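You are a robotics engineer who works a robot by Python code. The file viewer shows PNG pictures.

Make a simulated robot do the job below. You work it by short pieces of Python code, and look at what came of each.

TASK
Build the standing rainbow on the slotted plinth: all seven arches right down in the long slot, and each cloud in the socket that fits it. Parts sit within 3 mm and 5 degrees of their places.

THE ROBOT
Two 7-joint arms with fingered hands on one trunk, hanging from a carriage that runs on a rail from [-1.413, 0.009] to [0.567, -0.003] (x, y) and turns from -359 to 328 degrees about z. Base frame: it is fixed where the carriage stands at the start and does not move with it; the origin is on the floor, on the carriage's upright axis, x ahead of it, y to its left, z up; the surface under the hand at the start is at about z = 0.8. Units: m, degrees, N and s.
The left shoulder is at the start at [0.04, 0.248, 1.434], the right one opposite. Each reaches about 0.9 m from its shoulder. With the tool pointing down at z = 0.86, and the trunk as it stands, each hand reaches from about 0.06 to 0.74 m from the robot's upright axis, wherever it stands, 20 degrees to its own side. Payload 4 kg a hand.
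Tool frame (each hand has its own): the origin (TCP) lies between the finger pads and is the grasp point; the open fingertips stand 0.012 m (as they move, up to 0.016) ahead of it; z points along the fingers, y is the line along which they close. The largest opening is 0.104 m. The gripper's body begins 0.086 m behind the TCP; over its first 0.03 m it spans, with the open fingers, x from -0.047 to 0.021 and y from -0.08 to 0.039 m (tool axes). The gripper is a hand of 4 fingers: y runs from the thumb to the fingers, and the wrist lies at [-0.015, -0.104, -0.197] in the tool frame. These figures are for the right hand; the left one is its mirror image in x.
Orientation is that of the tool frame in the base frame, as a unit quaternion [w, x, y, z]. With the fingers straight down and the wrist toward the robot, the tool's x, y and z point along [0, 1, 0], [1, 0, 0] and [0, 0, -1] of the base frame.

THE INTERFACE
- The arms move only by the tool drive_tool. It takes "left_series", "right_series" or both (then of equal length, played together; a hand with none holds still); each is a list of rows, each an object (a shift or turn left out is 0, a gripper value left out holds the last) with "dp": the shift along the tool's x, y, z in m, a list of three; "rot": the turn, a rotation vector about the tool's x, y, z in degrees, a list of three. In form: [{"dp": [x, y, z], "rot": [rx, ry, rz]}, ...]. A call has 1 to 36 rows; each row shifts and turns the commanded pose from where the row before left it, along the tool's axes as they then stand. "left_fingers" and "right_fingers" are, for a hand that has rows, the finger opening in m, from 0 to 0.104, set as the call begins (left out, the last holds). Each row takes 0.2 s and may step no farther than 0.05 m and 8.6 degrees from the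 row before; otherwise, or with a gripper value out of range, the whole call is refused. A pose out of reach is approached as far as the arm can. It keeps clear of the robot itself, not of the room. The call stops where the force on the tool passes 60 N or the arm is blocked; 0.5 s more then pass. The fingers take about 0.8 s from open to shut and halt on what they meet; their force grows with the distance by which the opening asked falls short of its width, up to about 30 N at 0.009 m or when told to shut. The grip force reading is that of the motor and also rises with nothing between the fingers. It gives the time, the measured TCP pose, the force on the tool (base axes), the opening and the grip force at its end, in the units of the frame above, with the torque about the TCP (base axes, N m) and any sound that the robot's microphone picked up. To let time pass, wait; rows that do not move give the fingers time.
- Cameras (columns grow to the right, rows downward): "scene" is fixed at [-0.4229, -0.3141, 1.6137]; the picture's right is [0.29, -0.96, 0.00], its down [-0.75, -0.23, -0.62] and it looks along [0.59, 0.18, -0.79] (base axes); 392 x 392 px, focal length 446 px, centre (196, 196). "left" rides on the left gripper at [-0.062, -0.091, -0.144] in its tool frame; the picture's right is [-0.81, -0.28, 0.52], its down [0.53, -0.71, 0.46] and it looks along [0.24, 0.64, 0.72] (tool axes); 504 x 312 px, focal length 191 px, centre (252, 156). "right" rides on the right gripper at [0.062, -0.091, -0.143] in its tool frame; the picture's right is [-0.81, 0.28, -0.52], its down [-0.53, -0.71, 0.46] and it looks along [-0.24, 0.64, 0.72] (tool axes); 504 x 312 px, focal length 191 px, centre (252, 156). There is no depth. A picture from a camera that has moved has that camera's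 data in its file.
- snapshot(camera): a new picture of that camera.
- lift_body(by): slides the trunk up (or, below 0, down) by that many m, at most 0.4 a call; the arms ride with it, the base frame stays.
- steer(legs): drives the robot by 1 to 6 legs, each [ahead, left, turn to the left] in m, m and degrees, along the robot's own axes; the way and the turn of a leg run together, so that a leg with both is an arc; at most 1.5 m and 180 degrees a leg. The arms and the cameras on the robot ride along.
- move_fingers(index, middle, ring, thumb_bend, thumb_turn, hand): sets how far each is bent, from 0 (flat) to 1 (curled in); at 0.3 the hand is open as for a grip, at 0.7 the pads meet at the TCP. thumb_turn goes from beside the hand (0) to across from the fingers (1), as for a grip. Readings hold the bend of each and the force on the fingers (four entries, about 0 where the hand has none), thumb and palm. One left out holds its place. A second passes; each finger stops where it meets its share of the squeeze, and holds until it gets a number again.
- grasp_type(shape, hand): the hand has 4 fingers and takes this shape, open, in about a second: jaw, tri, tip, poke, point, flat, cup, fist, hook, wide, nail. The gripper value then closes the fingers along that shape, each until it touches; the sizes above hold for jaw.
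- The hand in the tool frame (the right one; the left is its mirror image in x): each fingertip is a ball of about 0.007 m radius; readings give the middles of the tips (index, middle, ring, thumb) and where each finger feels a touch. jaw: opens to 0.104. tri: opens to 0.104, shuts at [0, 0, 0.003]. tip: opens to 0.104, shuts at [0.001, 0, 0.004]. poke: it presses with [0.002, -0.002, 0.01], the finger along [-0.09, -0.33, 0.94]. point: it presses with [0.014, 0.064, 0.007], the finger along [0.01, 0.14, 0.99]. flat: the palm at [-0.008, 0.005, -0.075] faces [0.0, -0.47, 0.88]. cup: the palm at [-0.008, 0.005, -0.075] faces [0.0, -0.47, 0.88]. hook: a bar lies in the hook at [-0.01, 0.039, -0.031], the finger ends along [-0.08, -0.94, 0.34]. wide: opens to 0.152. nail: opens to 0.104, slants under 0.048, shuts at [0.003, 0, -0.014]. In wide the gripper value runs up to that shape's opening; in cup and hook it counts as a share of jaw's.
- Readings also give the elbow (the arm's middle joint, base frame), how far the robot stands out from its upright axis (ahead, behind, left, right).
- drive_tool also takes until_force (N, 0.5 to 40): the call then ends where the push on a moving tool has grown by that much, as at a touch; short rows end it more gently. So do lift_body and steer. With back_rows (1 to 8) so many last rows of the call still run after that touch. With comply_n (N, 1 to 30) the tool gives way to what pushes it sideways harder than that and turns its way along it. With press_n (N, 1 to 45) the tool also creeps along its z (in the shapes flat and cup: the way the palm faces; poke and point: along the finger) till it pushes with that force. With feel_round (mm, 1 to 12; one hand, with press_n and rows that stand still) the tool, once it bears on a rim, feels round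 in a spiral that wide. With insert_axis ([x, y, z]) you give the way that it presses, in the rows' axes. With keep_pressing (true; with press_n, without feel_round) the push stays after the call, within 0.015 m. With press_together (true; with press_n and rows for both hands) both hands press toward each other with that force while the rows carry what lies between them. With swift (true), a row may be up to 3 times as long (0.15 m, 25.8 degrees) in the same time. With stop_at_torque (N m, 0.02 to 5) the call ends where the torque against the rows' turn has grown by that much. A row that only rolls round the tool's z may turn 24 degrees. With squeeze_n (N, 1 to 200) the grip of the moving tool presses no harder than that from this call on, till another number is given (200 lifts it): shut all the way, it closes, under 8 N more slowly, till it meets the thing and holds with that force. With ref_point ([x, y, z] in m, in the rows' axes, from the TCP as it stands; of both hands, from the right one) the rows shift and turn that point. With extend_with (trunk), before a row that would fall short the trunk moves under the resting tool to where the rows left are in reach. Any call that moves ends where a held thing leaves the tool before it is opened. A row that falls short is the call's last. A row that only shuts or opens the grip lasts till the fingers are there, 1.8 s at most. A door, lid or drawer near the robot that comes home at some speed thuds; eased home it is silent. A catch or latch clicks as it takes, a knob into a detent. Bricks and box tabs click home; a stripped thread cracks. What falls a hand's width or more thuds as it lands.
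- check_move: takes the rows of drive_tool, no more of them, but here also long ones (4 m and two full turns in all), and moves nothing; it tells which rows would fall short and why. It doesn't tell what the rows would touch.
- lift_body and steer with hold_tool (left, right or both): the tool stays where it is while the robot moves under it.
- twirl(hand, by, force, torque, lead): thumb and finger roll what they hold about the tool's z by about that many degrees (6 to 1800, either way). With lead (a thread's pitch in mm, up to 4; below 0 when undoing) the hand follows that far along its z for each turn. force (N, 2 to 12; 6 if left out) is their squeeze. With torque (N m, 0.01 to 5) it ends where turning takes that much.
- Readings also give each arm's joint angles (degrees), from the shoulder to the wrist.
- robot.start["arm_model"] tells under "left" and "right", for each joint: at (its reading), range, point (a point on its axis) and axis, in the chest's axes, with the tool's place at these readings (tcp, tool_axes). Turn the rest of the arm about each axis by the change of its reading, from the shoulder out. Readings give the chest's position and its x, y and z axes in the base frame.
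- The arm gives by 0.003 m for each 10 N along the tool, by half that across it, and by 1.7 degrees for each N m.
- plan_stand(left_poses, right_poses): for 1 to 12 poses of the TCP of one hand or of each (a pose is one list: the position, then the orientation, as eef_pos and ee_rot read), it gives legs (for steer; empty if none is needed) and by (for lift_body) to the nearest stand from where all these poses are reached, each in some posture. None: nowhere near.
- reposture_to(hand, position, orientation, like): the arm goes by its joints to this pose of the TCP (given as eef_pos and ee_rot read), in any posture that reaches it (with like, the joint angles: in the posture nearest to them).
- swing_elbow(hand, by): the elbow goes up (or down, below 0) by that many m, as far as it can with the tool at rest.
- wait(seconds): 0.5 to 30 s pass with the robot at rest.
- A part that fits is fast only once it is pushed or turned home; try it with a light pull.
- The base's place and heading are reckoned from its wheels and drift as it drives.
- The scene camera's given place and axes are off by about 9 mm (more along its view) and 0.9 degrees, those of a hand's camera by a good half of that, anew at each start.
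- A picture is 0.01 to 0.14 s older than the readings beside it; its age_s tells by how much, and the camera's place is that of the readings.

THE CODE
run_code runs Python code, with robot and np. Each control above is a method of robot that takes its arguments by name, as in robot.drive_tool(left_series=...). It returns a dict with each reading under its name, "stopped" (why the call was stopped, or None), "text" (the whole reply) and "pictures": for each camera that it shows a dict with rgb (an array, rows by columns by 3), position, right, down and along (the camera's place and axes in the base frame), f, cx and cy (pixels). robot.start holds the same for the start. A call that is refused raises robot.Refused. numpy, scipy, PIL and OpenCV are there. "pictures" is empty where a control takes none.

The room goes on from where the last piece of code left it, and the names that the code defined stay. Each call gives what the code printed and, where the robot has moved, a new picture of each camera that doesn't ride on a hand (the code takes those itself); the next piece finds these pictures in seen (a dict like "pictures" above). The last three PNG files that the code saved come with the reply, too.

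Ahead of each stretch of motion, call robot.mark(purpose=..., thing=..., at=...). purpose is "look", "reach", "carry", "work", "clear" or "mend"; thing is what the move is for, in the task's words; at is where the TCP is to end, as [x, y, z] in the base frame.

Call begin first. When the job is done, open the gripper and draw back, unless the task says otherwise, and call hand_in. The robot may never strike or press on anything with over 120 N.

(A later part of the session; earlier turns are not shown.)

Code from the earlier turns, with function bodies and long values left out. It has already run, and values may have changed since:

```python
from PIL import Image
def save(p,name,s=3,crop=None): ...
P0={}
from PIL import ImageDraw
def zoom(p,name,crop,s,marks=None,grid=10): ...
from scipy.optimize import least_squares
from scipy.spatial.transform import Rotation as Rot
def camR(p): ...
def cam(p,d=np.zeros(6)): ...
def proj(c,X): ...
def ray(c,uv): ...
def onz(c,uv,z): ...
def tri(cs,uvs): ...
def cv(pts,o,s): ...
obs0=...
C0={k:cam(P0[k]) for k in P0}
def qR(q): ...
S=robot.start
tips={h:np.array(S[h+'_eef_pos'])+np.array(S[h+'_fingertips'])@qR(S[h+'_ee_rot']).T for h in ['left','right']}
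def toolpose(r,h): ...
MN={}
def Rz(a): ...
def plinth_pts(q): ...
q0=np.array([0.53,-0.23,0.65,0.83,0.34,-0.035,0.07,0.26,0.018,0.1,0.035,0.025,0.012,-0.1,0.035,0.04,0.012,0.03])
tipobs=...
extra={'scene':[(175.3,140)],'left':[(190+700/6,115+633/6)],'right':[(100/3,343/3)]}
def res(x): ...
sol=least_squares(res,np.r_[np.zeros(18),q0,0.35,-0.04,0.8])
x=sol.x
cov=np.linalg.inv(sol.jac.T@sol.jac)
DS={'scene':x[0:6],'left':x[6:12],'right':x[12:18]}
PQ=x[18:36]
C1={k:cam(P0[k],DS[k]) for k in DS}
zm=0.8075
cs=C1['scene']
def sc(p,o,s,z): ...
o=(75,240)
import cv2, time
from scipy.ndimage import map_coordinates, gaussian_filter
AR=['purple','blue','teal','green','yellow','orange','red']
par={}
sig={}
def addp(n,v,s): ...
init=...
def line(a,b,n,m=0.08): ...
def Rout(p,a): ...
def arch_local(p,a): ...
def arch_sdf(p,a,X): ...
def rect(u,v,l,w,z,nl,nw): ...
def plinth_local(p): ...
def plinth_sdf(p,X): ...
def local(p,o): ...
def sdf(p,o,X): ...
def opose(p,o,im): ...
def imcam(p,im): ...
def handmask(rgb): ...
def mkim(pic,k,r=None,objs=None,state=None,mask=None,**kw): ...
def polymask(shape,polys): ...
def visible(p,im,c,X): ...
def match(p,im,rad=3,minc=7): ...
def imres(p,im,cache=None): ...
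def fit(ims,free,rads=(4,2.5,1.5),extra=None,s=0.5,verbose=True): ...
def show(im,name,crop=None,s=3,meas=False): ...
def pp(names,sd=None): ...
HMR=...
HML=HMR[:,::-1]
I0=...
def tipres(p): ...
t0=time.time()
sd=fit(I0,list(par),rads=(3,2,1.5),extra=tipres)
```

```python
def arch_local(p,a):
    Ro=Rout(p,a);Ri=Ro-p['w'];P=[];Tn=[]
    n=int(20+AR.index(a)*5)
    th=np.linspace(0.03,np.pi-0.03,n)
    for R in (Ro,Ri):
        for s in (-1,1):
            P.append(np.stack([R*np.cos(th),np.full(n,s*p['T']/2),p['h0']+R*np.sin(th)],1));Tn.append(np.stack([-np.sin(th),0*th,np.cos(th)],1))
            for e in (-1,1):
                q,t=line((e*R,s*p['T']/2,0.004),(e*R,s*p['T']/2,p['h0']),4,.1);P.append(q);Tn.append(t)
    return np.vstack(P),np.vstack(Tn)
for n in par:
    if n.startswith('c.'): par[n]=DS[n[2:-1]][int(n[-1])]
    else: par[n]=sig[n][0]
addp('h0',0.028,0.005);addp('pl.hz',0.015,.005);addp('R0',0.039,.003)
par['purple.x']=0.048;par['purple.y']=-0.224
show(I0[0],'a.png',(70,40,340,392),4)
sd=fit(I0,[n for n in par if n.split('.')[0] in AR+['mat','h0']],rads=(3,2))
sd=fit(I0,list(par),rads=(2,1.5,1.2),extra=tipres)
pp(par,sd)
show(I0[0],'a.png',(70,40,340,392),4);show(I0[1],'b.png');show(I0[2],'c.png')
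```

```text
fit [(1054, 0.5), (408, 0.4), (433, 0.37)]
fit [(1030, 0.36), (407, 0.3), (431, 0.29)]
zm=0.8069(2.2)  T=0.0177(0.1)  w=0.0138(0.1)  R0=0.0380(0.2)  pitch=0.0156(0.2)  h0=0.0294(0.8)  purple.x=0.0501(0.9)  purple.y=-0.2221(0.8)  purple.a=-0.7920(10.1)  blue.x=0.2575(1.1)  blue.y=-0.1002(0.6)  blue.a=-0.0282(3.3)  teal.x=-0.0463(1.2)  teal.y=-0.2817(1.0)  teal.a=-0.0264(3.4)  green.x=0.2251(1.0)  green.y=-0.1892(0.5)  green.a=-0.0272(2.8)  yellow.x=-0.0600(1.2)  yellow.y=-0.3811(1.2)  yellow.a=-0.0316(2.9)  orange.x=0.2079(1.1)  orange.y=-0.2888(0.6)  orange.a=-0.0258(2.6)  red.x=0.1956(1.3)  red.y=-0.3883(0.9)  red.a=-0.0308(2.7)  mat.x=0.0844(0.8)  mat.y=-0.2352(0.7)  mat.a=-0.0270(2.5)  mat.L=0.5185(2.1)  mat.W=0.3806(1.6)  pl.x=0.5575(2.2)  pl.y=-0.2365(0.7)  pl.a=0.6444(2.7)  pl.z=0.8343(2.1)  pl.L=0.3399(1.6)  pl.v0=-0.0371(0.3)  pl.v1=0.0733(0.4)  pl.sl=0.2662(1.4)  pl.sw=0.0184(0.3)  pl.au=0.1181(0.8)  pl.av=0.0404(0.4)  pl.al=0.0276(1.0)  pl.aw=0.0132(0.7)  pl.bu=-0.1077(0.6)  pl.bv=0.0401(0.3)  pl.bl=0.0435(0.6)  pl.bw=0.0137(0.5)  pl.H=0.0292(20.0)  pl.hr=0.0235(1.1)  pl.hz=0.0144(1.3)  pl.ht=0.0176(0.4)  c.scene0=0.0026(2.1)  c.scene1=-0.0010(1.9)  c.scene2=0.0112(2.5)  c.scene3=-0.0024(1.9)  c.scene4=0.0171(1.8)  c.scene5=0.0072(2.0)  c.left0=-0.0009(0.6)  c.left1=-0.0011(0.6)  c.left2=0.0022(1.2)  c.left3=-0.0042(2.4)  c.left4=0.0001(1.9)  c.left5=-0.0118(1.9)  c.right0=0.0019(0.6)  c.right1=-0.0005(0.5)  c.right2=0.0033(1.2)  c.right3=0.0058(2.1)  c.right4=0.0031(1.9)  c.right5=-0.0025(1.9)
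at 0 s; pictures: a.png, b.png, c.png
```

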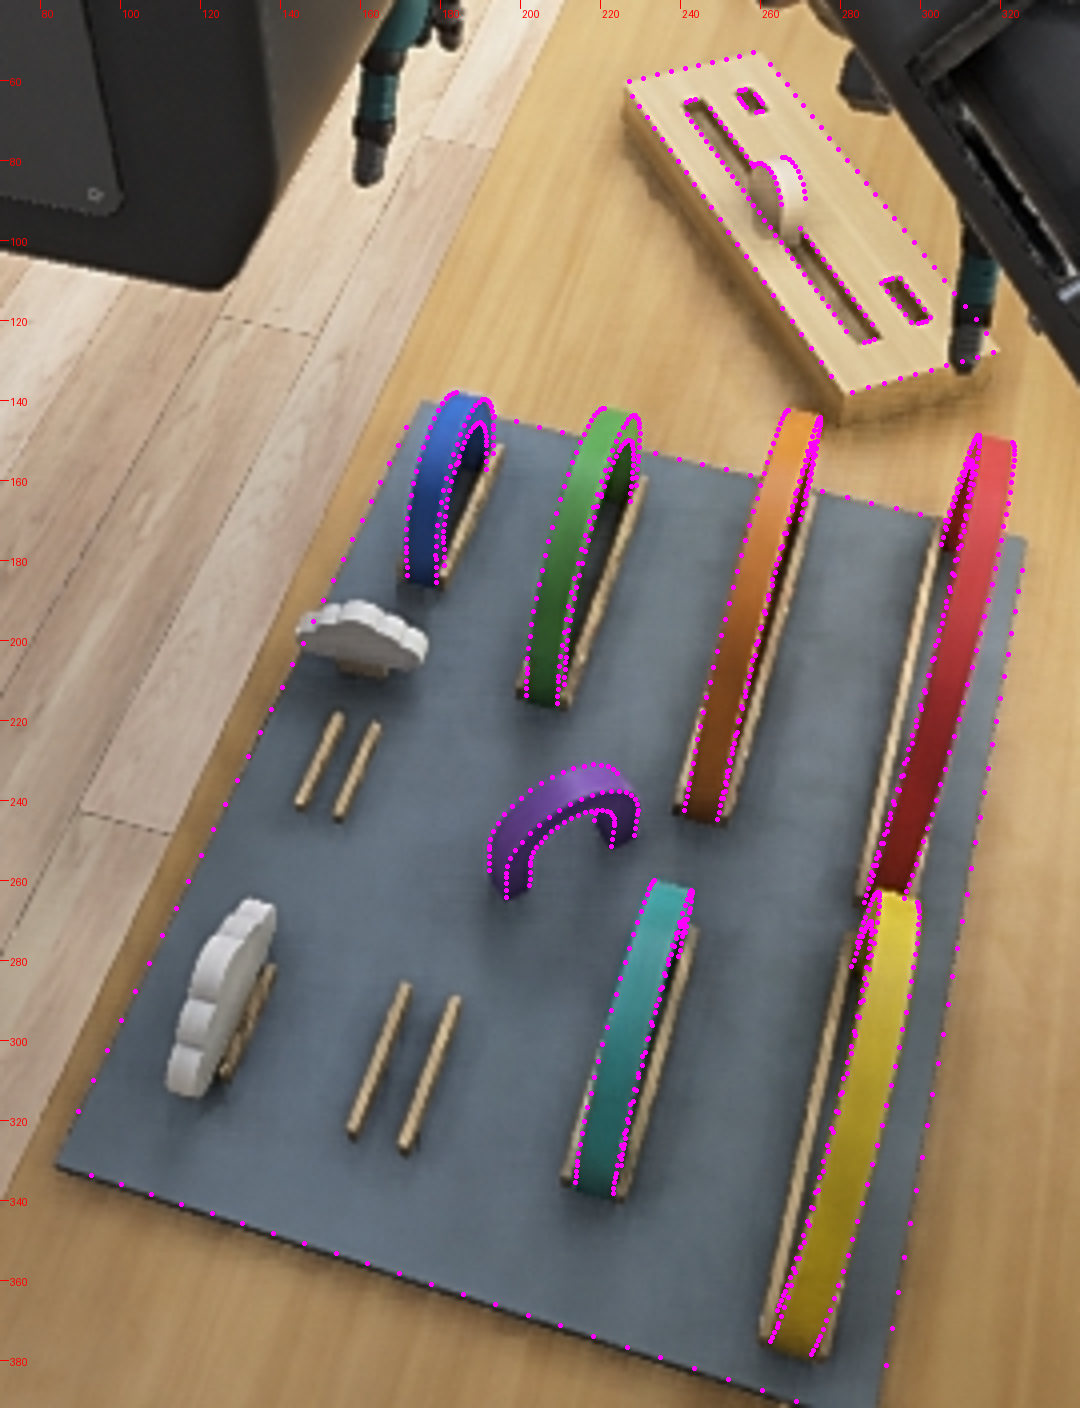

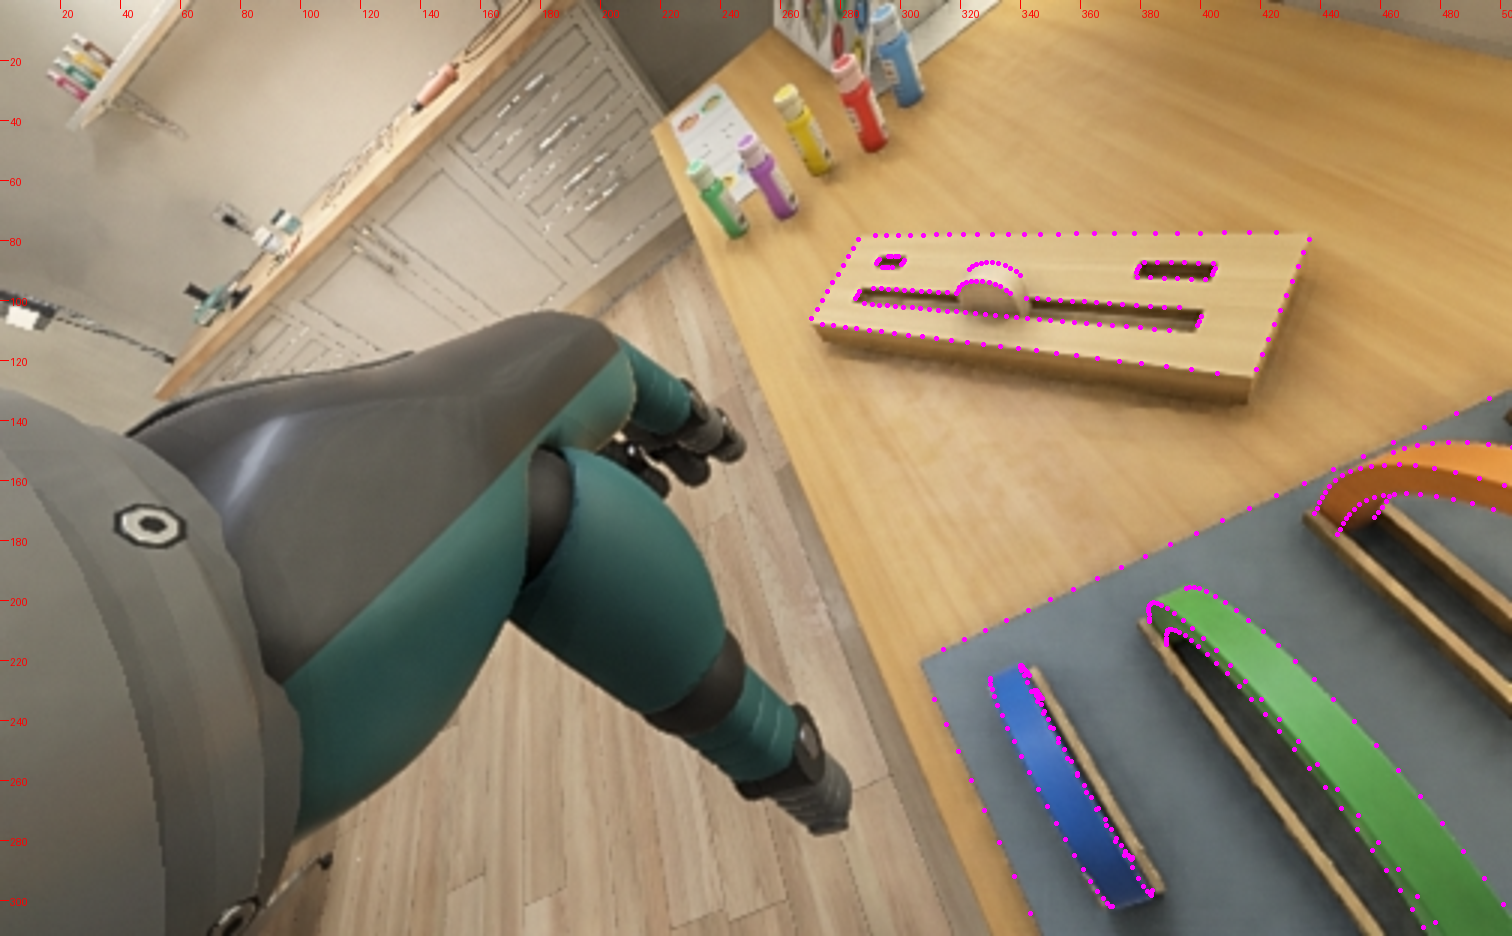

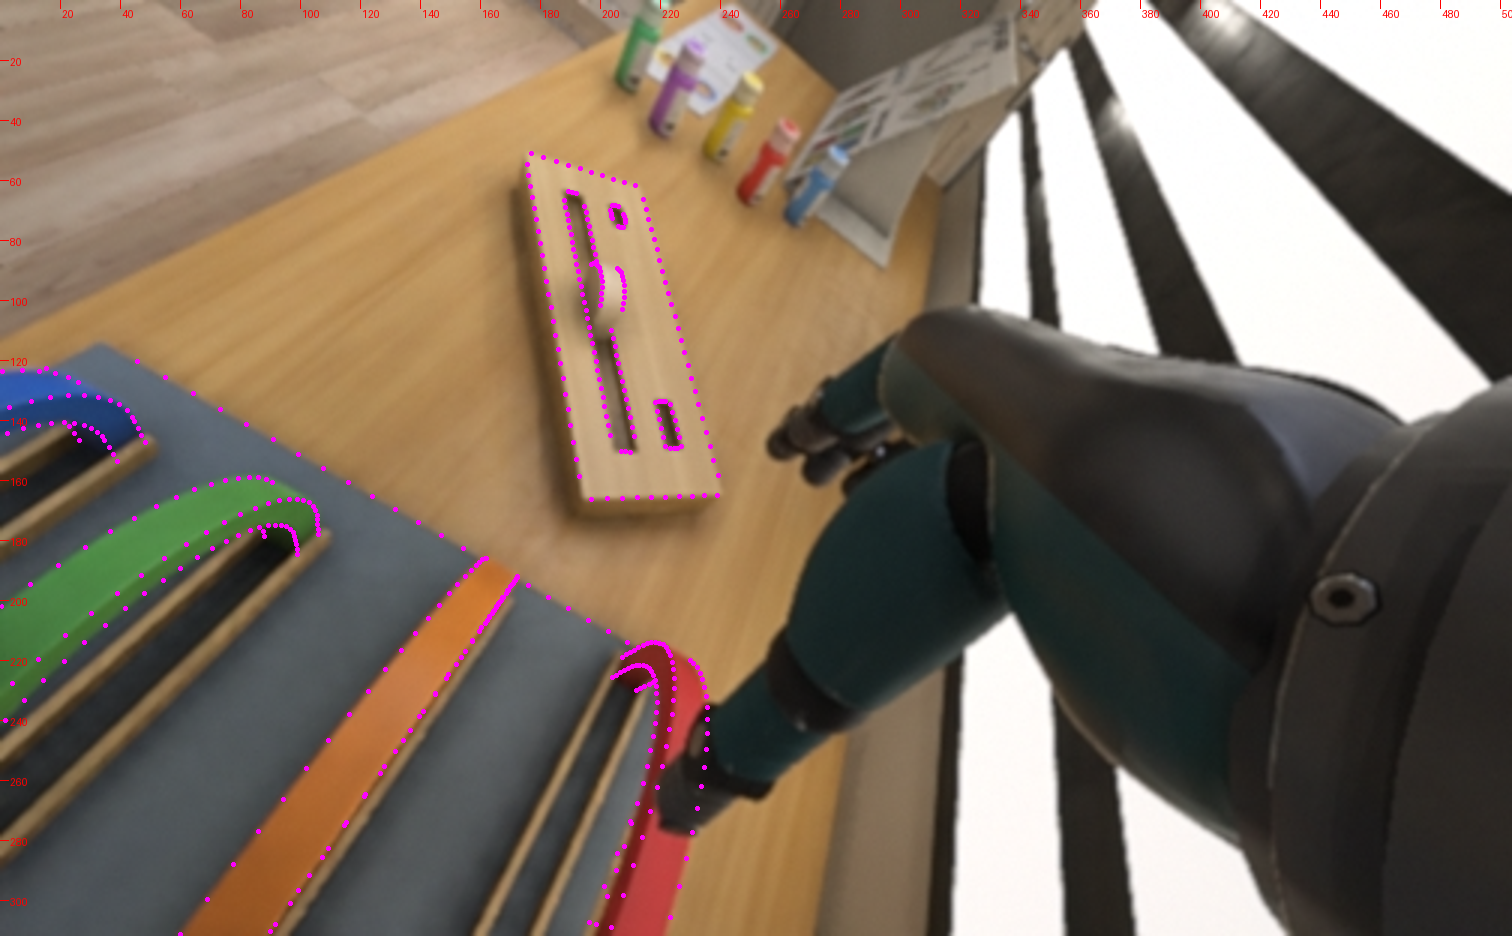

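```python
def rectify(im,org,eu,ev,ur,vr,name=None,res=0.0002,gridstep=0.01):
    c=imcam(par,im);us=np.arange(ur[0],ur[1],res);vs=np.arange(vr[1],vr[0],-res)
    X=np.array(org)+us[None,:,None]*np.array(eu)+vs[:,None,None]*np.array(ev)
    uv=proj(c,X.reshape(-1,3)).reshape(len(vs),len(us),2).astype(np.float32)-0.5
    o=cv2.remap(np.asarray(im['pic']['rgb']).astype(np.uint8),uv[...,0],uv[...,1],cv2.INTER_CUBIC)
    I=Image.fromarray(o);d=ImageDraw.Draw(I)
    gu=np.arange(np.ceil(ur[0]/gridstep),ur[1]/gridstep)*gridstep;gv=np.arange(np.ceil(vr[0]/gridstep),vr[1]/gridstep)*gridstep
    for u in gu:
        d.text(((u-ur[0])/res,2),f'{u*1000:.0f}',fill=(255,0,0))
        for v in gv:
            x=(u-ur[0])/res;y=(vr[1]-v)/res;d.ellipse([x-1,y-1,x+1,y+1],fill=(255,0,0))
    for v in gv: d.text((2,(vr[1]-v)/res),f'{v*1000:.0f}',fill=(255,0,0))
    if name: I.save(name)
    return I
cs=imcam(par,I0[0]);zm=par['zm']
print([sc(p,(100,180),8,zm) for p in [(438,224),(528,239)]],[sc(p,(75,240),6,zm+.006) for p in [(308,410),(377,248)]])
a=np.radians(-86)
rectify(I0[0],(0.1305,-0.0855,zm),(np.cos(a),np.sin(a),0),(0,0,1),(-0.06,0.06),(-0.01,0.08),'a.png',res=0.00015)
a=-0.027
rectify(I0[0],(-0.082,-0.0965,zm),(np.cos(a),np.sin(a),0),(0,0,1),(-0.07,0.07),(-0.01,0.09),'b.png',res=0.00015)
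zoom(P0['scene'],'c.png',(138,183,184,215),22,grid=5)
```

```text
[array([ 0.1321, -0.0724,  0.8069]), array([ 0.1341, -0.0981,  0.8069])] [array([-0.1095, -0.0995,  0.8129]), array([-0.0507, -0.1007,  0.8129])]
at 0 s; pictures: a.png, b.png, c.png
```

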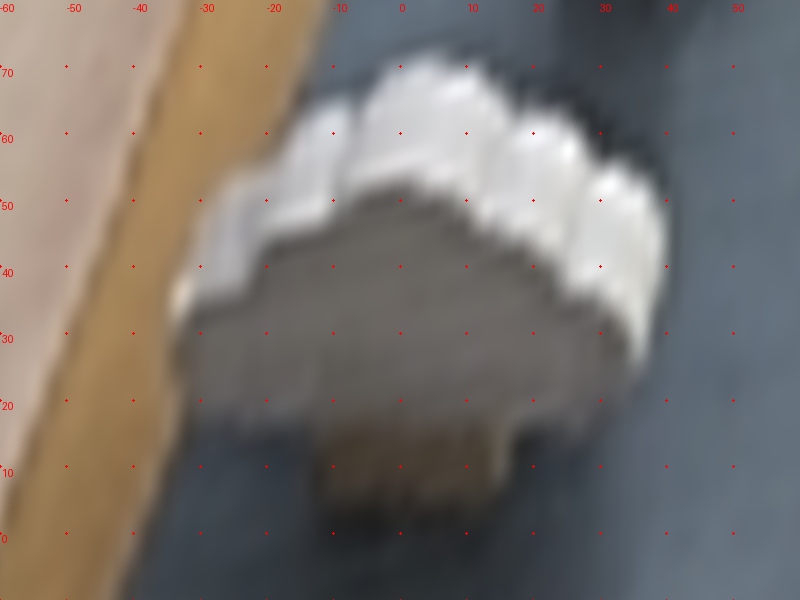

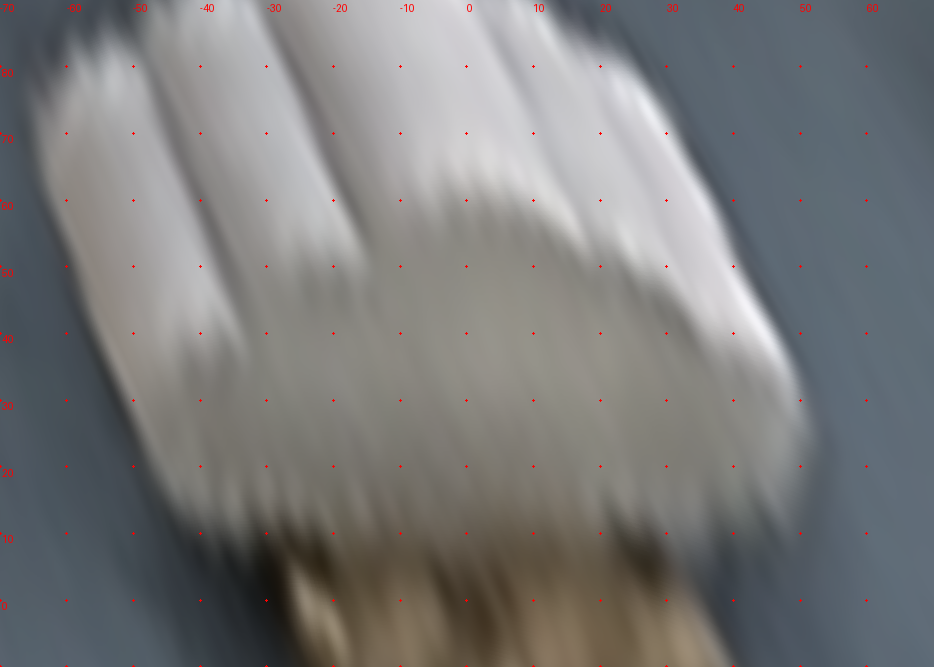

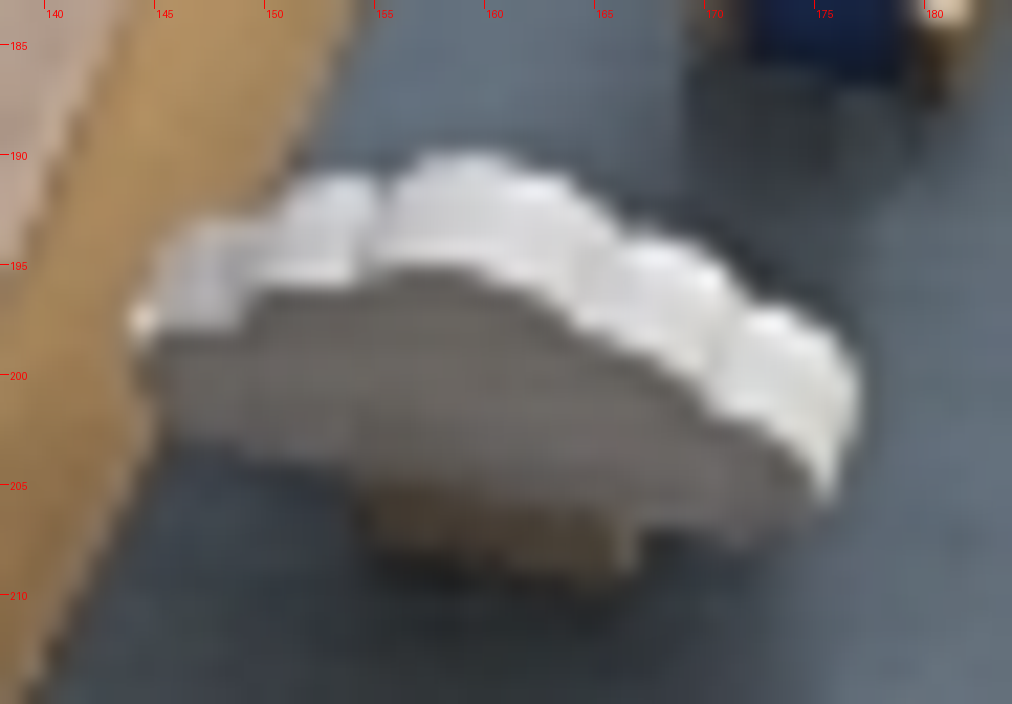

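```python
AM=S['arm_model']
def rod(a,t):
    K=np.array([[0,-a[2],a[1]],[a[2],0,-a[0]],[-a[1],a[0],0]]);return np.eye(3)+np.sin(t)*K+(1-np.cos(t))*K@K
def fk(h,q):
    m=AM[h];R=np.eye(3);t=np.zeros(3);ps=[];ax=[]
    for i in range(7):
        a=np.array(m['axis'][i]);a/=np.linalg.norm(a);p=np.array(m['point'][i])
        ps.append(R@p+t);ax.append(R@a)
        Q=rod(a,np.radians(q[i]-m['at'][i]));t=t+R@(p-Q@p);R=R@Q
    return R@np.array(m['tcp'])+t,R@np.array(m['tool_axes']).T,np.array(ps),np.array(ax)
def down(hd):
    a=np.radians(hd);y=np.array([np.cos(a),np.sin(a),0]);z=np.array([0,0,-1.]);return np.stack([np.cross(y,z),y,z],1)
def ik(h,P,R,q0,it=60):
    rg=np.array(AM[h]['range']);mid=rg.mean(1);hw=(rg[:,1]-rg[:,0])/2;q=np.array(q0,float)
    for _ in range(it):
        t,Rt,ps,ax=fk(h,q);e=np.r_[P-t,0.3*Rot.from_matrix(R@Rt.T).as_rotvec()]
        J=np.vstack([np.cross(ax,t-ps).T,0.3*ax.T]);Ji=J.T@np.linalg.inv(J@J.T+1e-4*np.eye(6))
        u=(q-mid)/hw;dq=Ji@e+(np.eye(7)-Ji@J)@(-0.15*u**3)*(1 if _<it-5 else 0)
        dq*=min(1,0.3/np.abs(dq).max());q=np.clip(q+np.degrees(dq),rg[:,0],rg[:,1])
    return q,np.linalg.norm(e),np.minimum(q-rg[:,0],rg[:,1]-q),ps
def plw(u,v,z=0): return np.array([par['pl.x'],par['pl.y'],par['pl.z']])+Rz(par['pl.a'])@np.array([u,-v,z])
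PH=np.degrees(par['pl.a'])-90
poses={a:(np.array([par[a+'.x'],par[a+'.y'],zm+par['h0']+Rout(par,a)-0.01]),np.degrees(par[a+'.a'])-90) for a in AR}
poses['big']=(np.array([-0.08,-0.089,0.855]),-91.5);poses['small']=(np.array([0.138,-0.085,0.845]),4)
poses['p_purple']=(plw(0,0,0.045),PH);poses['p_red']=(plw(0,0,0.29),PH);poses['p_small']=(plw(0.118,0.04,0.025),PH);poses['p_big']=(plw(-0.108,0.04,0.035),PH)
def evalstand(h,x0,hd,zc=1.4346,verbose=False):
    Q=Rz(np.radians(hd));worst=[]
    for n,(P,H_) in poses.items():
        q,e,mg,ps=ik(h,Q.T@(P-[x0,0,zc]),Q.T@down(H_),AM[h]['at'],40)
        worst.append((mg.min() if e<2e-3 else -100*e,n,int(mg.argmin())))
        if verbose: print(n,np.round(q),round(e,4),'elbow',Q@ps[3]+[x0,0,zc])
    return sorted(worst)[:3]
t0=time.time()
for h in ['right','left']:
    for x0 in [0,0.15,0.3,0.45]:
        for hd in [0,-30,-60,-90,-120]:
            print(h,x0,hd,[(round(a),b,c) for a,b,c in evalstand(h,x0,hd)])
print(time.time()-t0)
```

```text
right 0 0 [(-33, 'yellow', 0), (-2, 'teal', 0), (-1, 'p_small', 3)]
right 0 -30 [(-13, 'p_small', 1), (-3, 'p_purple', 1), (0, 'yellow', 0)]
right 0 -60 [(-56, 'p_small', 1), (-45, 'p_purple', 1), (-19, 'p_red', 1)]
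right 0 -90 [(-78, 'p_small', 1), (-59, 'p_purple', 1), (-52, 'p_big', 1)]
right 0 -120 [(-71, 'p_small', 1), (-60, 'p_purple', 1), (-50, 'p_red', 1)]
right 0.15 0 [(-97, 'yellow', 0), (-30, 'small', 0), (-9, 'red', 0)]
right 0.15 -30 [(-60, 'teal', 0), (-9, 'yellow', 0), (2, 'p_small', 1)]
right 0.15 -60 [(-77, 'big', 0), (-49, 'p_small', 1), (-2, 'teal', 0)]
right 0.15 -90 [(-55, 'p_small', 1), (-21, 'p_red', 1), (-17, 'p_purple', 1)]
right 0.15 -120 [(-54, 'p_small', 1), (-36, 'p_purple', 1), (-35, 'p_big', 1)]
right 0.3 0 [(-86, 'yellow', 0), (-41, 'red', 0), (-25, 'purple', 0)]
right 0.3 -30 [(-54, 'teal', 0), (-53, 'yellow', 0), (-41, 'small', 0)]
right 0.3 -60 [(-31, 'big', 0), (-5, 'teal', 0), (-1, 'purple', 0)]
right 0.3 -90 [(-18, 'p_small', 1), (-11, 'big', 0), (3, 'p_red', 1)]
right 0.3 -120 [(-15, 'p_small', 1), (-5, 'p_red', 1), (1, 'p_big', 1)]
right 0.45 0 [(-100, 'red', 0), (-84, 'yellow', 0), (-24, 'p_red', 3)]
right 0.45 -30 [(-96, 'purple', 0), (-47, 'orange', 0), (-24, 'yellow', 0)]
right 0.45 -60 [(-34, 'teal', 0), (-32, 'green', 0), (-29, 'blue', 0)]
right 0.45 -90 [(-18, 'big', 0), (-1, 'blue', 0), (9, 'green', 0)]
right 0.45 -120 [(-25, 'small', 0), (11, 'p_small', 1), (14, 'p_red', 1)]
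left 0 0 [(-31, 'p_big', 1), (-17, 'p_purple', 1), (-16, 'p_small', 1)]
left 0 -30 [(-1, 'yellow', 1), (16, 'teal', 1), (18, 'red', 1)]
left 0 -60 [(13, 'yellow', 1), (19, 'blue', 3), (20, 'green', 3)]
left 0 -90 [(6, 'p_red', 3), (6, 'p_small', 0), (11, 'green', 3)]
left 0 -120 [(-19, 'p_small', 0), (-14, 'p_purple', 6), (-12, 'p_red', 1)]
left 0.15 0 [(-11, 'yellow', 1), (-9, 'p_big', 1), (-7, 'red', 1)]
left 0.15 -30 [(-21, 'yellow', 1), (2, 'teal', 1), (8, 'red', 1)]
left 0.15 -60 [(-14, 'yellow', 1), (2, 'teal', 1), (3, 'p_red', 3)]
left 0.15 -90 [(-17, 'p_red', 3), (6, 'big', 1), (6, 'p_small', 0)]
left 0.15 -120 [(-15, 'p_red', 1), (-10, 'p_small', 6), (-2, 'p_purple', 6)]
left 0.3 0 [(-41, 'yellow', 0), (-7, 'red', 1), (1, 'p_big', 1)]
left 0.3 -30 [(-43, 'yellow', 1), (-29, 'teal', 1), (-8, 'red', 1)]
left 0.3 -60 [(-38, 'yellow', 1), (-31, 'big', 1), (-25, 'teal', 1)]
left 0.3 -90 [(-27, 'teal', 1), (-24, 'p_red', 3), (-23, 'big', 1)]
left 0.3 -120 [(-17, 'big', 1), (-16, 'p_red', 0), (-6, 'small', 1)]
left 0.45 0 [(-34, 'yellow', 1), (-18, 'teal', 1), (-13, 'red', 1)]
left 0.45 -30 [(-63, 'yellow', 1), (-37, 'teal', 1), (-29, 'red', 1)]
left 0.45 -60 [(-82, 'small', 1), (-61, 'teal', 1), (-58, 'yellow', 1)]
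left 0.45 -90 [(-65, 'yellow', 1), (-62, 'big', 1), (-47, 'small', 1)]
left 0.45 -120 [(-150, 'teal', 1), (-77, 'big', 1), (-36, 'yellow', 1)]
11.239931106567383
at 0 s; pictures: none, as the robot has not moved
```

```python
for zc in [1.4346,1.38]:
  for x0 in [-0.12,-0.06,0]:
    for hd in [-45,-55,-65,-75]:
        print(zc,x0,hd,[(round(a),b,c) for a,b,c in evalstand('left',x0,hd,zc)])
cr=imcam(par,I0[2])
print('table far edge',onz(cs,(383,330),0.804),onz(cs,(383,230),0.804),onz(cr,(815/3,930/3),0.804),onz(cr,(930/3,260/3),0.804))
print('window frame line',[onz(cr,p,0.804) for p in [(945/3,930/3),(978/3,290/3)]])
print('near edge',onz(cs,(47,392),0.804),onz(cs,(226,3),0.804))
```

```text
1.4346 -0.12 -45 [(-5, 'p_small', 3), (19, 'yellow', 1), (32, 'blue', 3)]
1.4346 -0.12 -55 [(17, 'p_small', 3), (25, 'yellow', 1), (26, 'green', 3)]
1.4346 -0.12 -65 [(22, 'green', 3), (25, 'blue', 3), (26, 'orange', 3)]
1.4346 -0.12 -75 [(18, 'green', 3), (20, 'orange', 3), (22, 'small', 0)]
1.4346 -0.06 -45 [(12, 'yellow', 1), (26, 'teal', 1), (27, 'blue', 3)]
1.4346 -0.06 -55 [(18, 'yellow', 1), (23, 'green', 3), (23, 'blue', 3)]
1.4346 -0.06 -65 [(19, 'green', 3), (21, 'blue', 3), (24, 'yellow', 1)]
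1.4346 -0.06 -75 [(15, 'green', 3), (18, 'orange', 3), (19, 'blue', 3)]
1.4346 0 -45 [(5, 'yellow', 1), (20, 'teal', 1), (24, 'blue', 3)]
1.4346 0 -55 [(10, 'yellow', 1), (21, 'blue', 3), (22, 'green', 3)]
1.4346 0 -65 [(16, 'yellow', 1), (17, 'p_red', 3), (18, 'green', 3)]
1.4346 0 -75 [(11, 'p_red', 3), (14, 'green', 3), (17, 'blue', 3)]
1.38 -0.12 -45 [(9, 'p_small', 3), (19, 'yellow', 1), (22, 'big', 3)]
1.38 -0.12 -55 [(18, 'green', 3), (18, 'blue', 3), (22, 'big', 3)]
1.38 -0.12 -65 [(13, 'green', 3), (15, 'blue', 3), (18, 'orange', 3)]
1.38 -0.12 -75 [(9, 'green', 3), (12, 'orange', 3), (13, 'blue', 3)]
1.38 -0.06 -45 [(12, 'yellow', 1), (18, 'blue', 3), (20, 'green', 3)]
1.38 -0.06 -55 [(13, 'blue', 3), (14, 'green', 3), (18, 'yellow', 1)]
1.38 -0.06 -65 [(9, 'green', 3), (10, 'blue', 3), (16, 'orange', 3)]
1.38 -0.06 -75 [(6, 'green', 3), (9, 'blue', 3), (10, 'orange', 3)]
1.38 0 -45 [(5, 'yellow', 1), (14, 'blue', 3), (17, 'green', 3)]
1.38 0 -55 [(10, 'yellow', 1), (11, 'blue', 3), (13, 'green', 3)]
1.38 0 -65 [(8, 'blue', 3), (8, 'green', 3), (14, 'p_red', 3)]
1.38 0 -75 [(5, 'green', 3), (7, 'blue', 3), (8, 'p_red', 3)]
table far edge [-0.0153 -0.5698  0.804 ] [ 0.2149 -0.5651  0.804 ] [ 0.2362 -0.5725  0.804 ] [ 1.1341 -0.5755  0.804 ]
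window frame line [array([ 0.2667, -0.6826,  0.804 ]), array([ 1.1686, -0.6851,  0.804 ])]
near edge [-0.2837 -0.0228  0.804 ] [ 1.0386 -0.0204  0.804 ]
at 0 s; pictures: none, as the robot has not moved
```

```python
def Rq(R):
    q=Rot.from_matrix(R).as_quat();return [float(q[3]),float(q[0]),float(q[1]),float(q[2])]
L=[list(map(float,P))+Rq(down(H_)) for n,(P,H_) in poses.items() if n not in('green',)]
r=robot.plan_stand(left_poses=L)
print(r['text'])
print(evalstand('left',-0.11,-63,verbose=True))
```

```text
legs: [[0.0, 0.0, -60.0]]
by: -0.1
purple [  9.  41. -66. 109.  33. -39. -14.] 0.0 elbow [0.3232 0.1164 1.1755]
blue [-21.  73. -45. 120. -15. -24.  66.] 0.0 elbow [0.3913 0.2329 1.3191]
teal [ -1.  16. -64. 106. -18. -63.  43.] 0.0 elbow [0.1885 0.0996 1.1148]
green [ -9.  61. -45. 122.   8. -37.  41.] 0.0 elbow [0.3714 0.2068 1.259 ]
yellow [ 13.   6. -65.  95.  -9. -66.  40.] 0.0 elbow [0.1716 0.0039 1.1198]
orange [  2.  45. -42. 117.  18. -51.  26.] 0.0 elbow [0.3363 0.146  1.1923]
red [ 16.  31. -44. 104.  21. -58.  19.] 0.0 elbow [0.3067 0.0559 1.1619]
big [-20.  29. -74. 111. -45. -57.  63.] 0.0 elbow [0.2063 0.2208 1.1523]
small [-37.  11. -33. 111. -48. -86. 109.] 0.0 elbow [0.0898 0.2499 1.1611]
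p_purple [  4.  50. -23.  78.  36. -34.  25.] 0.0 elbow [0.3635 0.1456 1.2184]
p_red [ -2.  55.   8. 107.  45. -69.  20.] 0.0 elbow [0.3799 0.1778 1.252 ]
p_small [ 20.  46. -24.  44.  71. -28. -21.] 0.0 elbow [0.379  0.0833 1.2251]
p_big [ 14.  35. -25.  73.  21. -42.  30.] 0.0 elbow [0.3277 0.0736 1.1759]
[(np.float64(21.886847825287774), 'green', 3), (np.float64(24.226765674255276), 'blue', 3), (np.float64(26.964943598990715), 'orange', 3)]
at 0 s; pictures: scene
```

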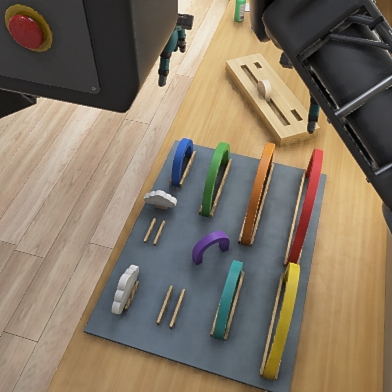

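```python
robot.mark(purpose='reach',thing='large cloud',at=[-0.08,-0.089,0.858])
r=robot.steer(legs=[[-0.10,0,0],[0,0,-63]])
print(r['text'])
r=robot.grasp_type(shape='tri',hand='left')
print(r['text'])
def snap(c):
    r=robot.snapshot(camera=c);return r['pictures'][c],r
pl1,r1=snap('left');pr1,_=snap('right');ps1,_=snap('scene')
print(r1.keys())
save(pl1,'a.png');save(pr1,'b.png');save(ps1,'c.png')
```

```text
time_s: 3.7
left_eef_pos: [-0.0049, -0.303, 1.0591]
left_ee_rot: [0.0, 0.968, 0.249, 0.0]
left_force: [-0.2, -0.4, -0.5]
left_moment: [0.01, 0.02, -0.03]
left_gripper_width: 0.1035
left_grasp_force: 0.0
left_shape: jaw
left_bend: [0.3, 0.3, 0.3, 0.3, 0.97]
left_finger forces: [0.1, 0.1, 0.0, 0.1, 0.0, 0.0]
left_fingertips: [[-0.0066, 0.0582, 0.0033], [0.0108, 0.0593, 0.0037], [0.028, 0.0607, -0.0003], [0.0007, -0.0595, 0.0022]]
left_joint angles: [-4.5, -0.3, -58.5, 121.6, -34.8, -95.9, 46.6]
left_elbow: [0.1067, 0.0776, 1.1093]
right_eef_pos: [-0.2777, -0.4233, 1.0378]
right_ee_rot: [0.0, 0.968, 0.25, 0.0]
right_force: [0.0, -0.8, -0.3]
right_moment: [0.0, -0.03, -0.02]
right_gripper_width: 0.1037
right_grasp_force: 0.1
right_shape: jaw
right_bend: [0.3, 0.3, 0.3, 0.3, 0.97]
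right_finger forces: [0.1, 0.1, 0.0, 0.1, 0.0, 0.0]
right_fingertips: [[0.0067, 0.0581, 0.0025], [-0.0105, 0.0597, 0.0041], [-0.028, 0.0591, 0.0004], [0.0004, -0.0591, 0.002]]
right_joint angles: [-61.3, 41.8, 25.0, 142.8, 25.9, -49.2, 26.7]
right_elbow: [-0.5889, -0.0942, 1.2988]
trunk travel left (down, up): [-0.556, 0.207]
robot x, y, heading: [-0.1043, 0.0027, -61.1]
stands out: [0.388, 0.227, 0.316, 0.554]
chest position: [-0.0999, -0.0005, 1.4353]
chest axes: [[0.4828, -0.8757, -0.0001], [0.8757, 0.4828, -0.0001], [0.0001, -0.0001, 1.0]]
time_s: 4.6
left_eef_pos: [-0.0047, -0.3031, 1.0591]
left_ee_rot: [0.0, 0.968, 0.249, 0.0]
left_force: [0.5, 0.6, -0.4]
left_moment: [-0.02, -0.01, -0.05]
left_gripper_width: 0.1019
left_grasp_force: 0.1
left_shape: tri
left_bend: [0.31, 0.3, 0.92, 0.3, 0.97]
left_finger forces: [0.1, 0.0, 0.1, 0.0, 0.0, 0.1]
left_fingertips: [[-0.0084, 0.0579, 0.0032], [0.0094, 0.0597, 0.0038], [0.0246, -0.0065, -0.0505], [0.0007, -0.0595, 0.0022]]
left_joint angles: [-4.5, -0.3, -58.5, 121.7, -34.7, -95.8, 46.6]
left_elbow: [0.1067, 0.0776, 1.1093]
right_eef_pos: [-0.2775, -0.4235, 1.0379]
right_ee_rot: [0.0, 0.968, 0.25, 0.0]
right_force: [-0.4, -0.1, 0.1]
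right_moment: [0.01, 0.03, -0.03]
right_gripper_width: 0.1037
right_grasp_force: 0.0
right_shape: jaw
right_bend: [0.3, 0.3, 0.3, 0.3, 0.97]
right_finger forces: [0.0, 0.0, 0.1, 0.0, 0.1, 0.1]
right_fingertips: [[0.0067, 0.0581, 0.0025], [-0.0105, 0.0597, 0.0041], [-0.028, 0.0591, 0.0004], [0.0004, -0.0591, 0.002]]
right_joint angles: [-61.2, 41.8, 25.0, 142.8, 25.9, -49.3, 26.7]
right_elbow: [-0.5895, -0.0965, 1.2987]
trunk travel left (down, up): [-0.556, 0.207]
robot x, y, heading: [-0.1043, 0.0027, -61.1]
stands out: [0.388, 0.227, 0.316, 0.555]
chest position: [-0.0998, -0.0005, 1.4353]
chest axes: [[0.4829, -0.8757, 0.0], [0.8757, 0.4829, 0.0], [0.0, 0.0, 1.0]]
dict_keys(['stopped', 'text', 'taken', 'pictures'])
at 5 s; pictures: scene, a.png, b.png, c.png
```

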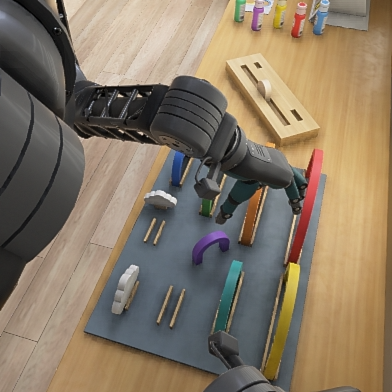

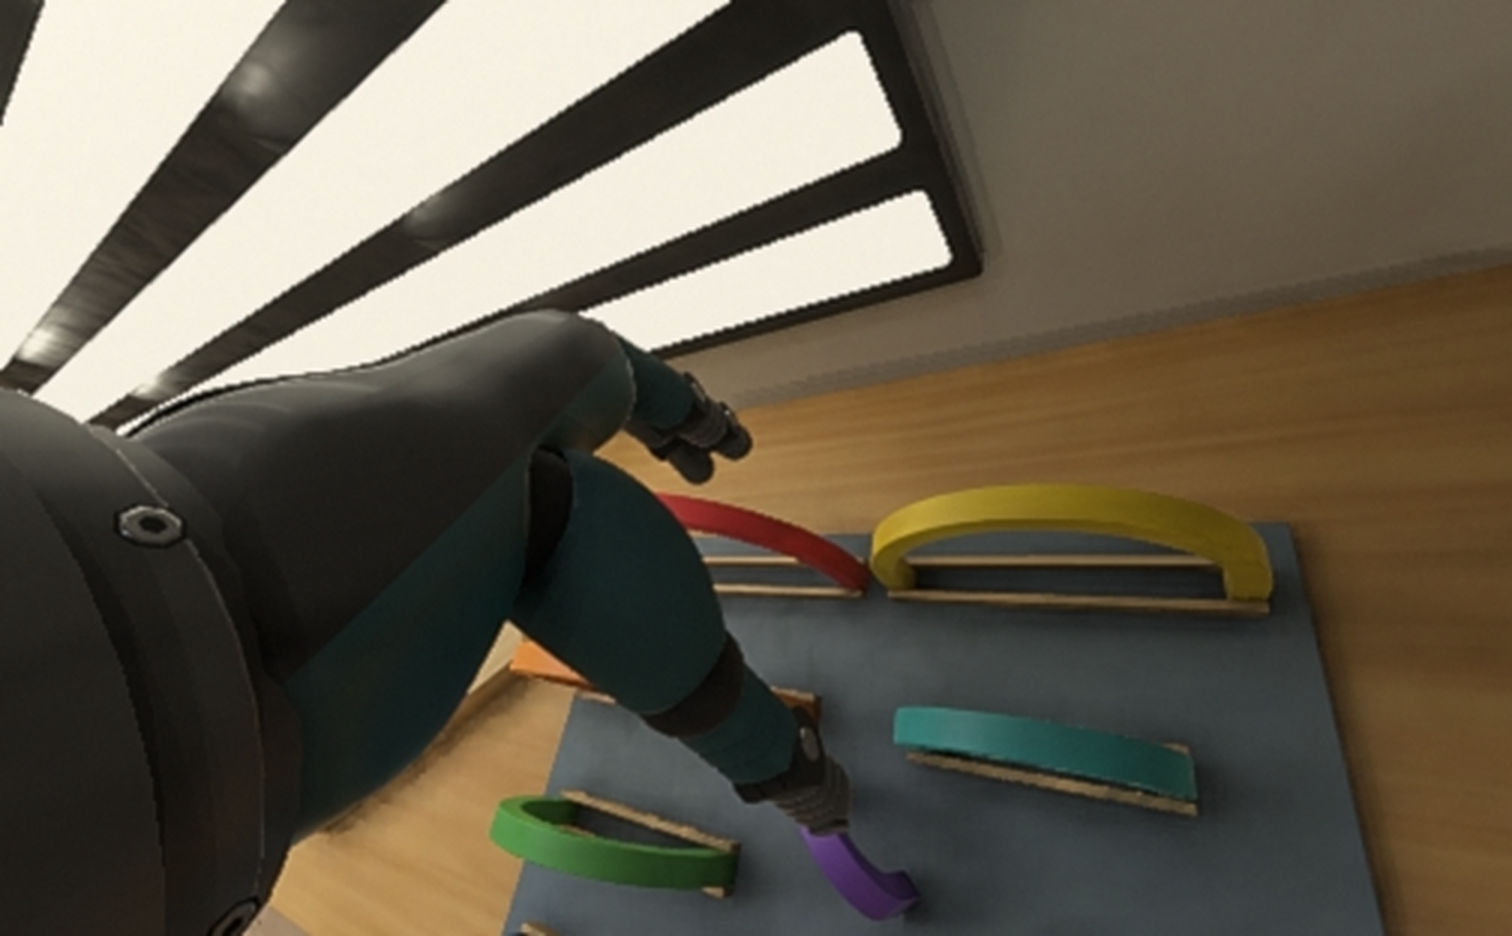

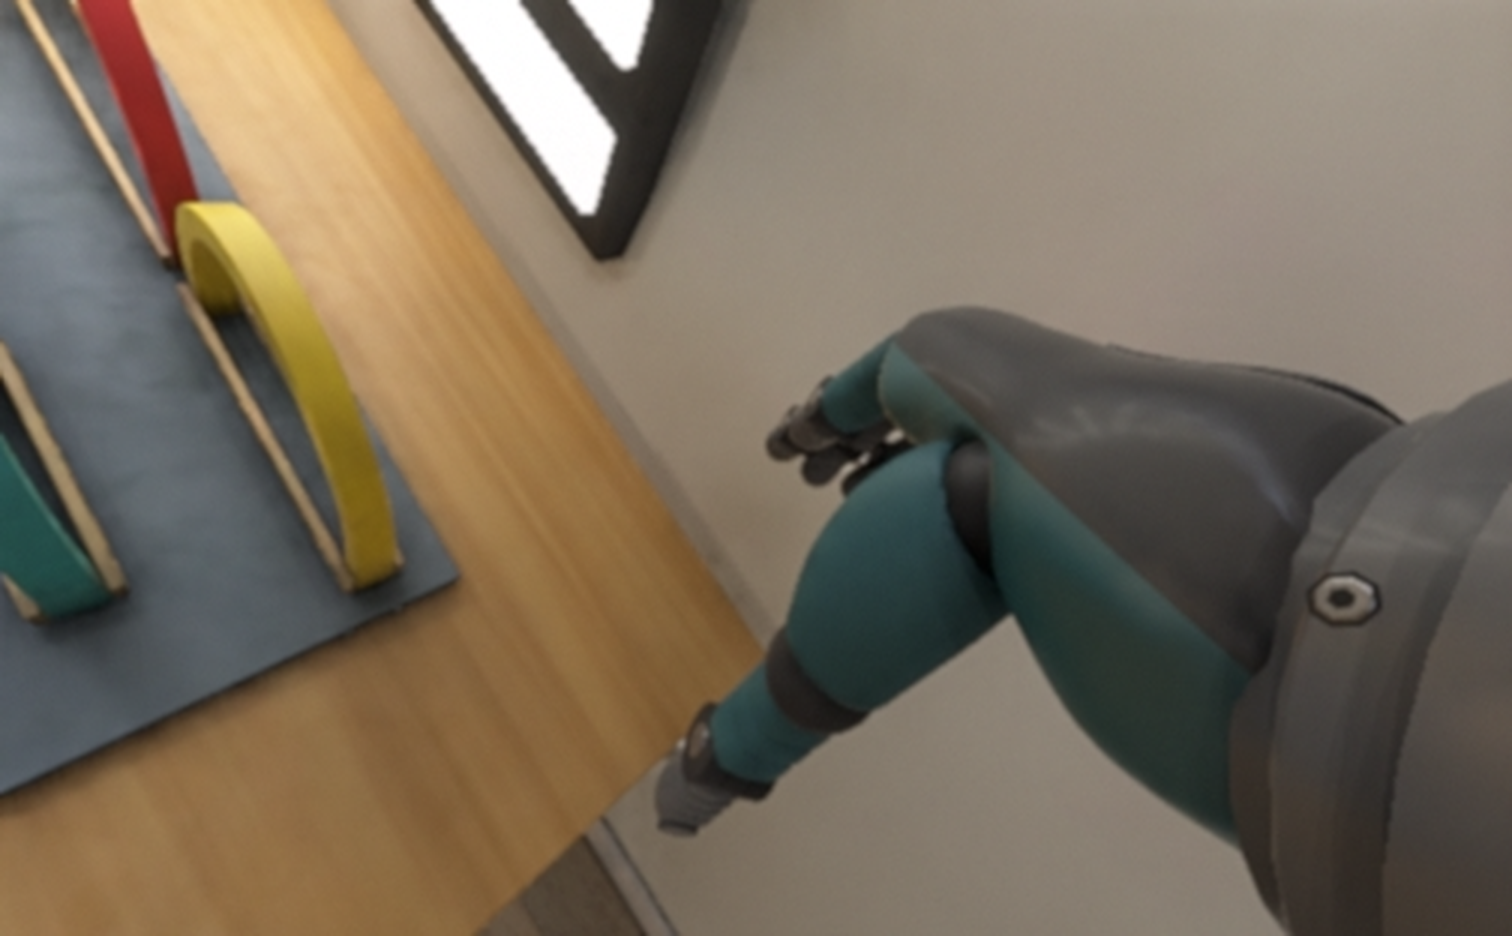

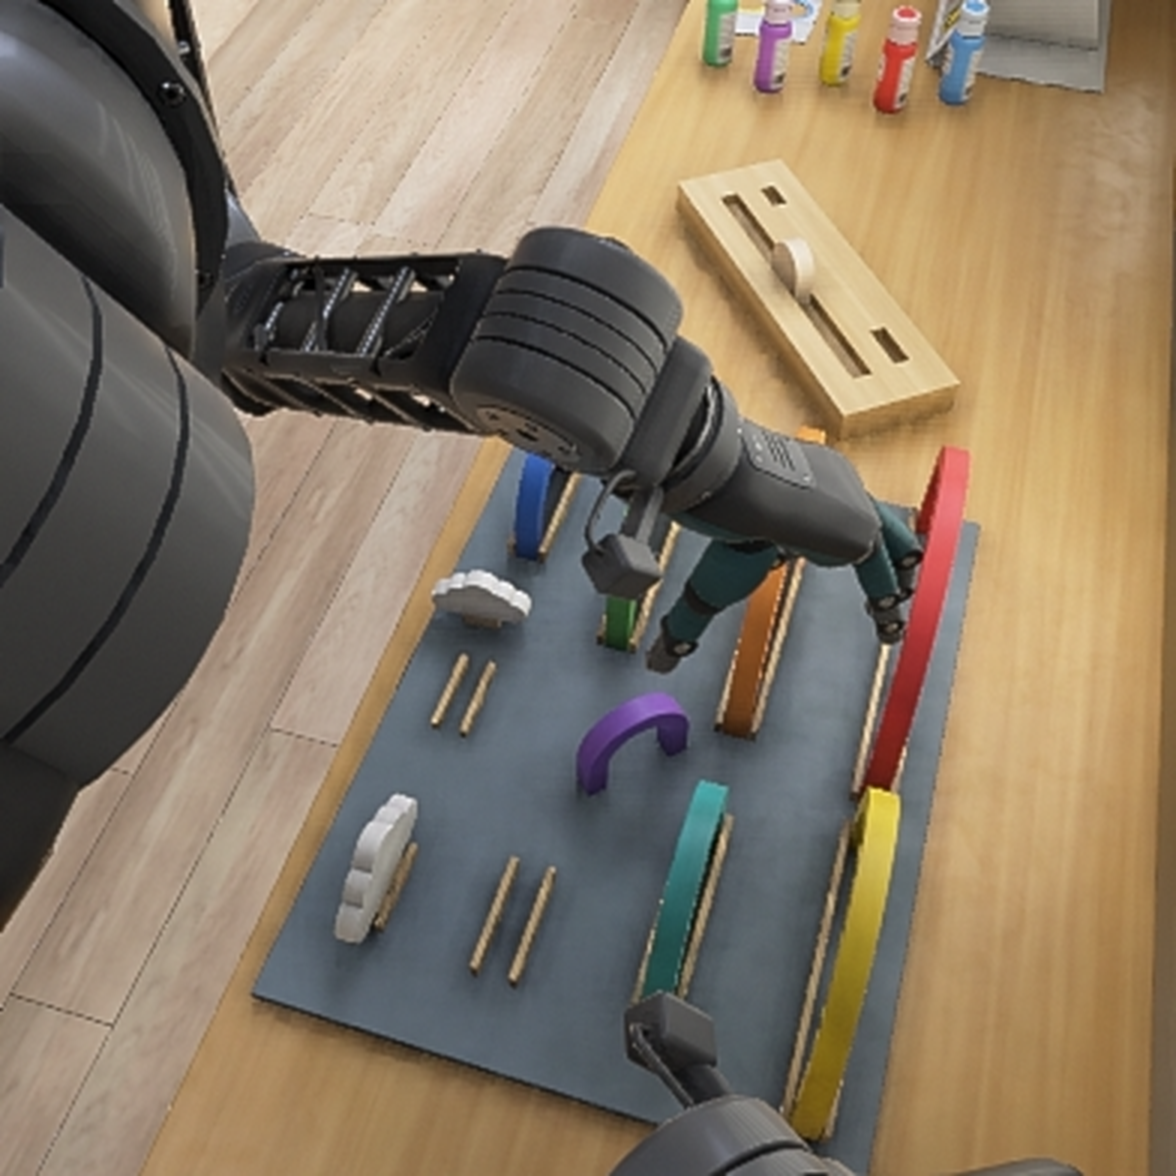

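```python
print(r1['taken'])
for h,pic in (('left',pl1),('right',pr1)):
    t,R=toolpose(r,h);c=cam(pic);print(h,R.T@(c[0]-t),np.degrees(Rot.from_matrix(MN[h][1].T@R.T@c[1]).as_rotvec()))
def imcam(p,im):
    k=im['cam'];d=np.array([p[f'c.{k}{i}'] for i in range(6)])
    if 'c0' not in im: im['c0']=cam(im['pic'])
    c=im['c0']
    if im.get('id') and im['id']+'.0' in p: d=d+np.array([p[f"{im['id']}.{i}"] for i in range(6)])
    pos=c[0]+c[1]@d[:3];Rc=c[1]@Rot.from_rotvec(d[3:]).as_matrix()
    if k!='scene' and not im.get('stand'):   # pictures from the first stand: carried into the frame of this stand
        Q=Rz(p['s.a']);pos=Q@pos+[p['s.x'],p['s.y'],p['s.z']];Rc=Q@Rc
    return (pos,Rc,c[2],c[3],c[4])
addp('s.x',0,0.005);addp('s.y',0,0.005);addp('s.z',0,0.0007);addp('s.a',0,0.015)
I1=[mkim(pl1,'left',r,mask=HML,stand=1),mkim(pr1,'right',r,mask=HMR,stand=1)]
show(I1[0],'a.png');show(I1[1],'b.png')
tips1=np.array(r['left_eef_pos'])+np.array(r['left_fingertips'])@qR(r['left_ee_rot']).T
zoom(ps1,'c.png',(200,160,320,240),10,marks=proj(imcam(par,I0[0]),tips1))
```

```text
left [-0.0624 -0.0904 -0.1451] [ 0.0041 -0.1062  0.024 ]
right [ 0.0631 -0.0909 -0.1437] [ 0.0595 -0.0272  0.0985]
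at 5 s; pictures: a.png, b.png, c.png
```

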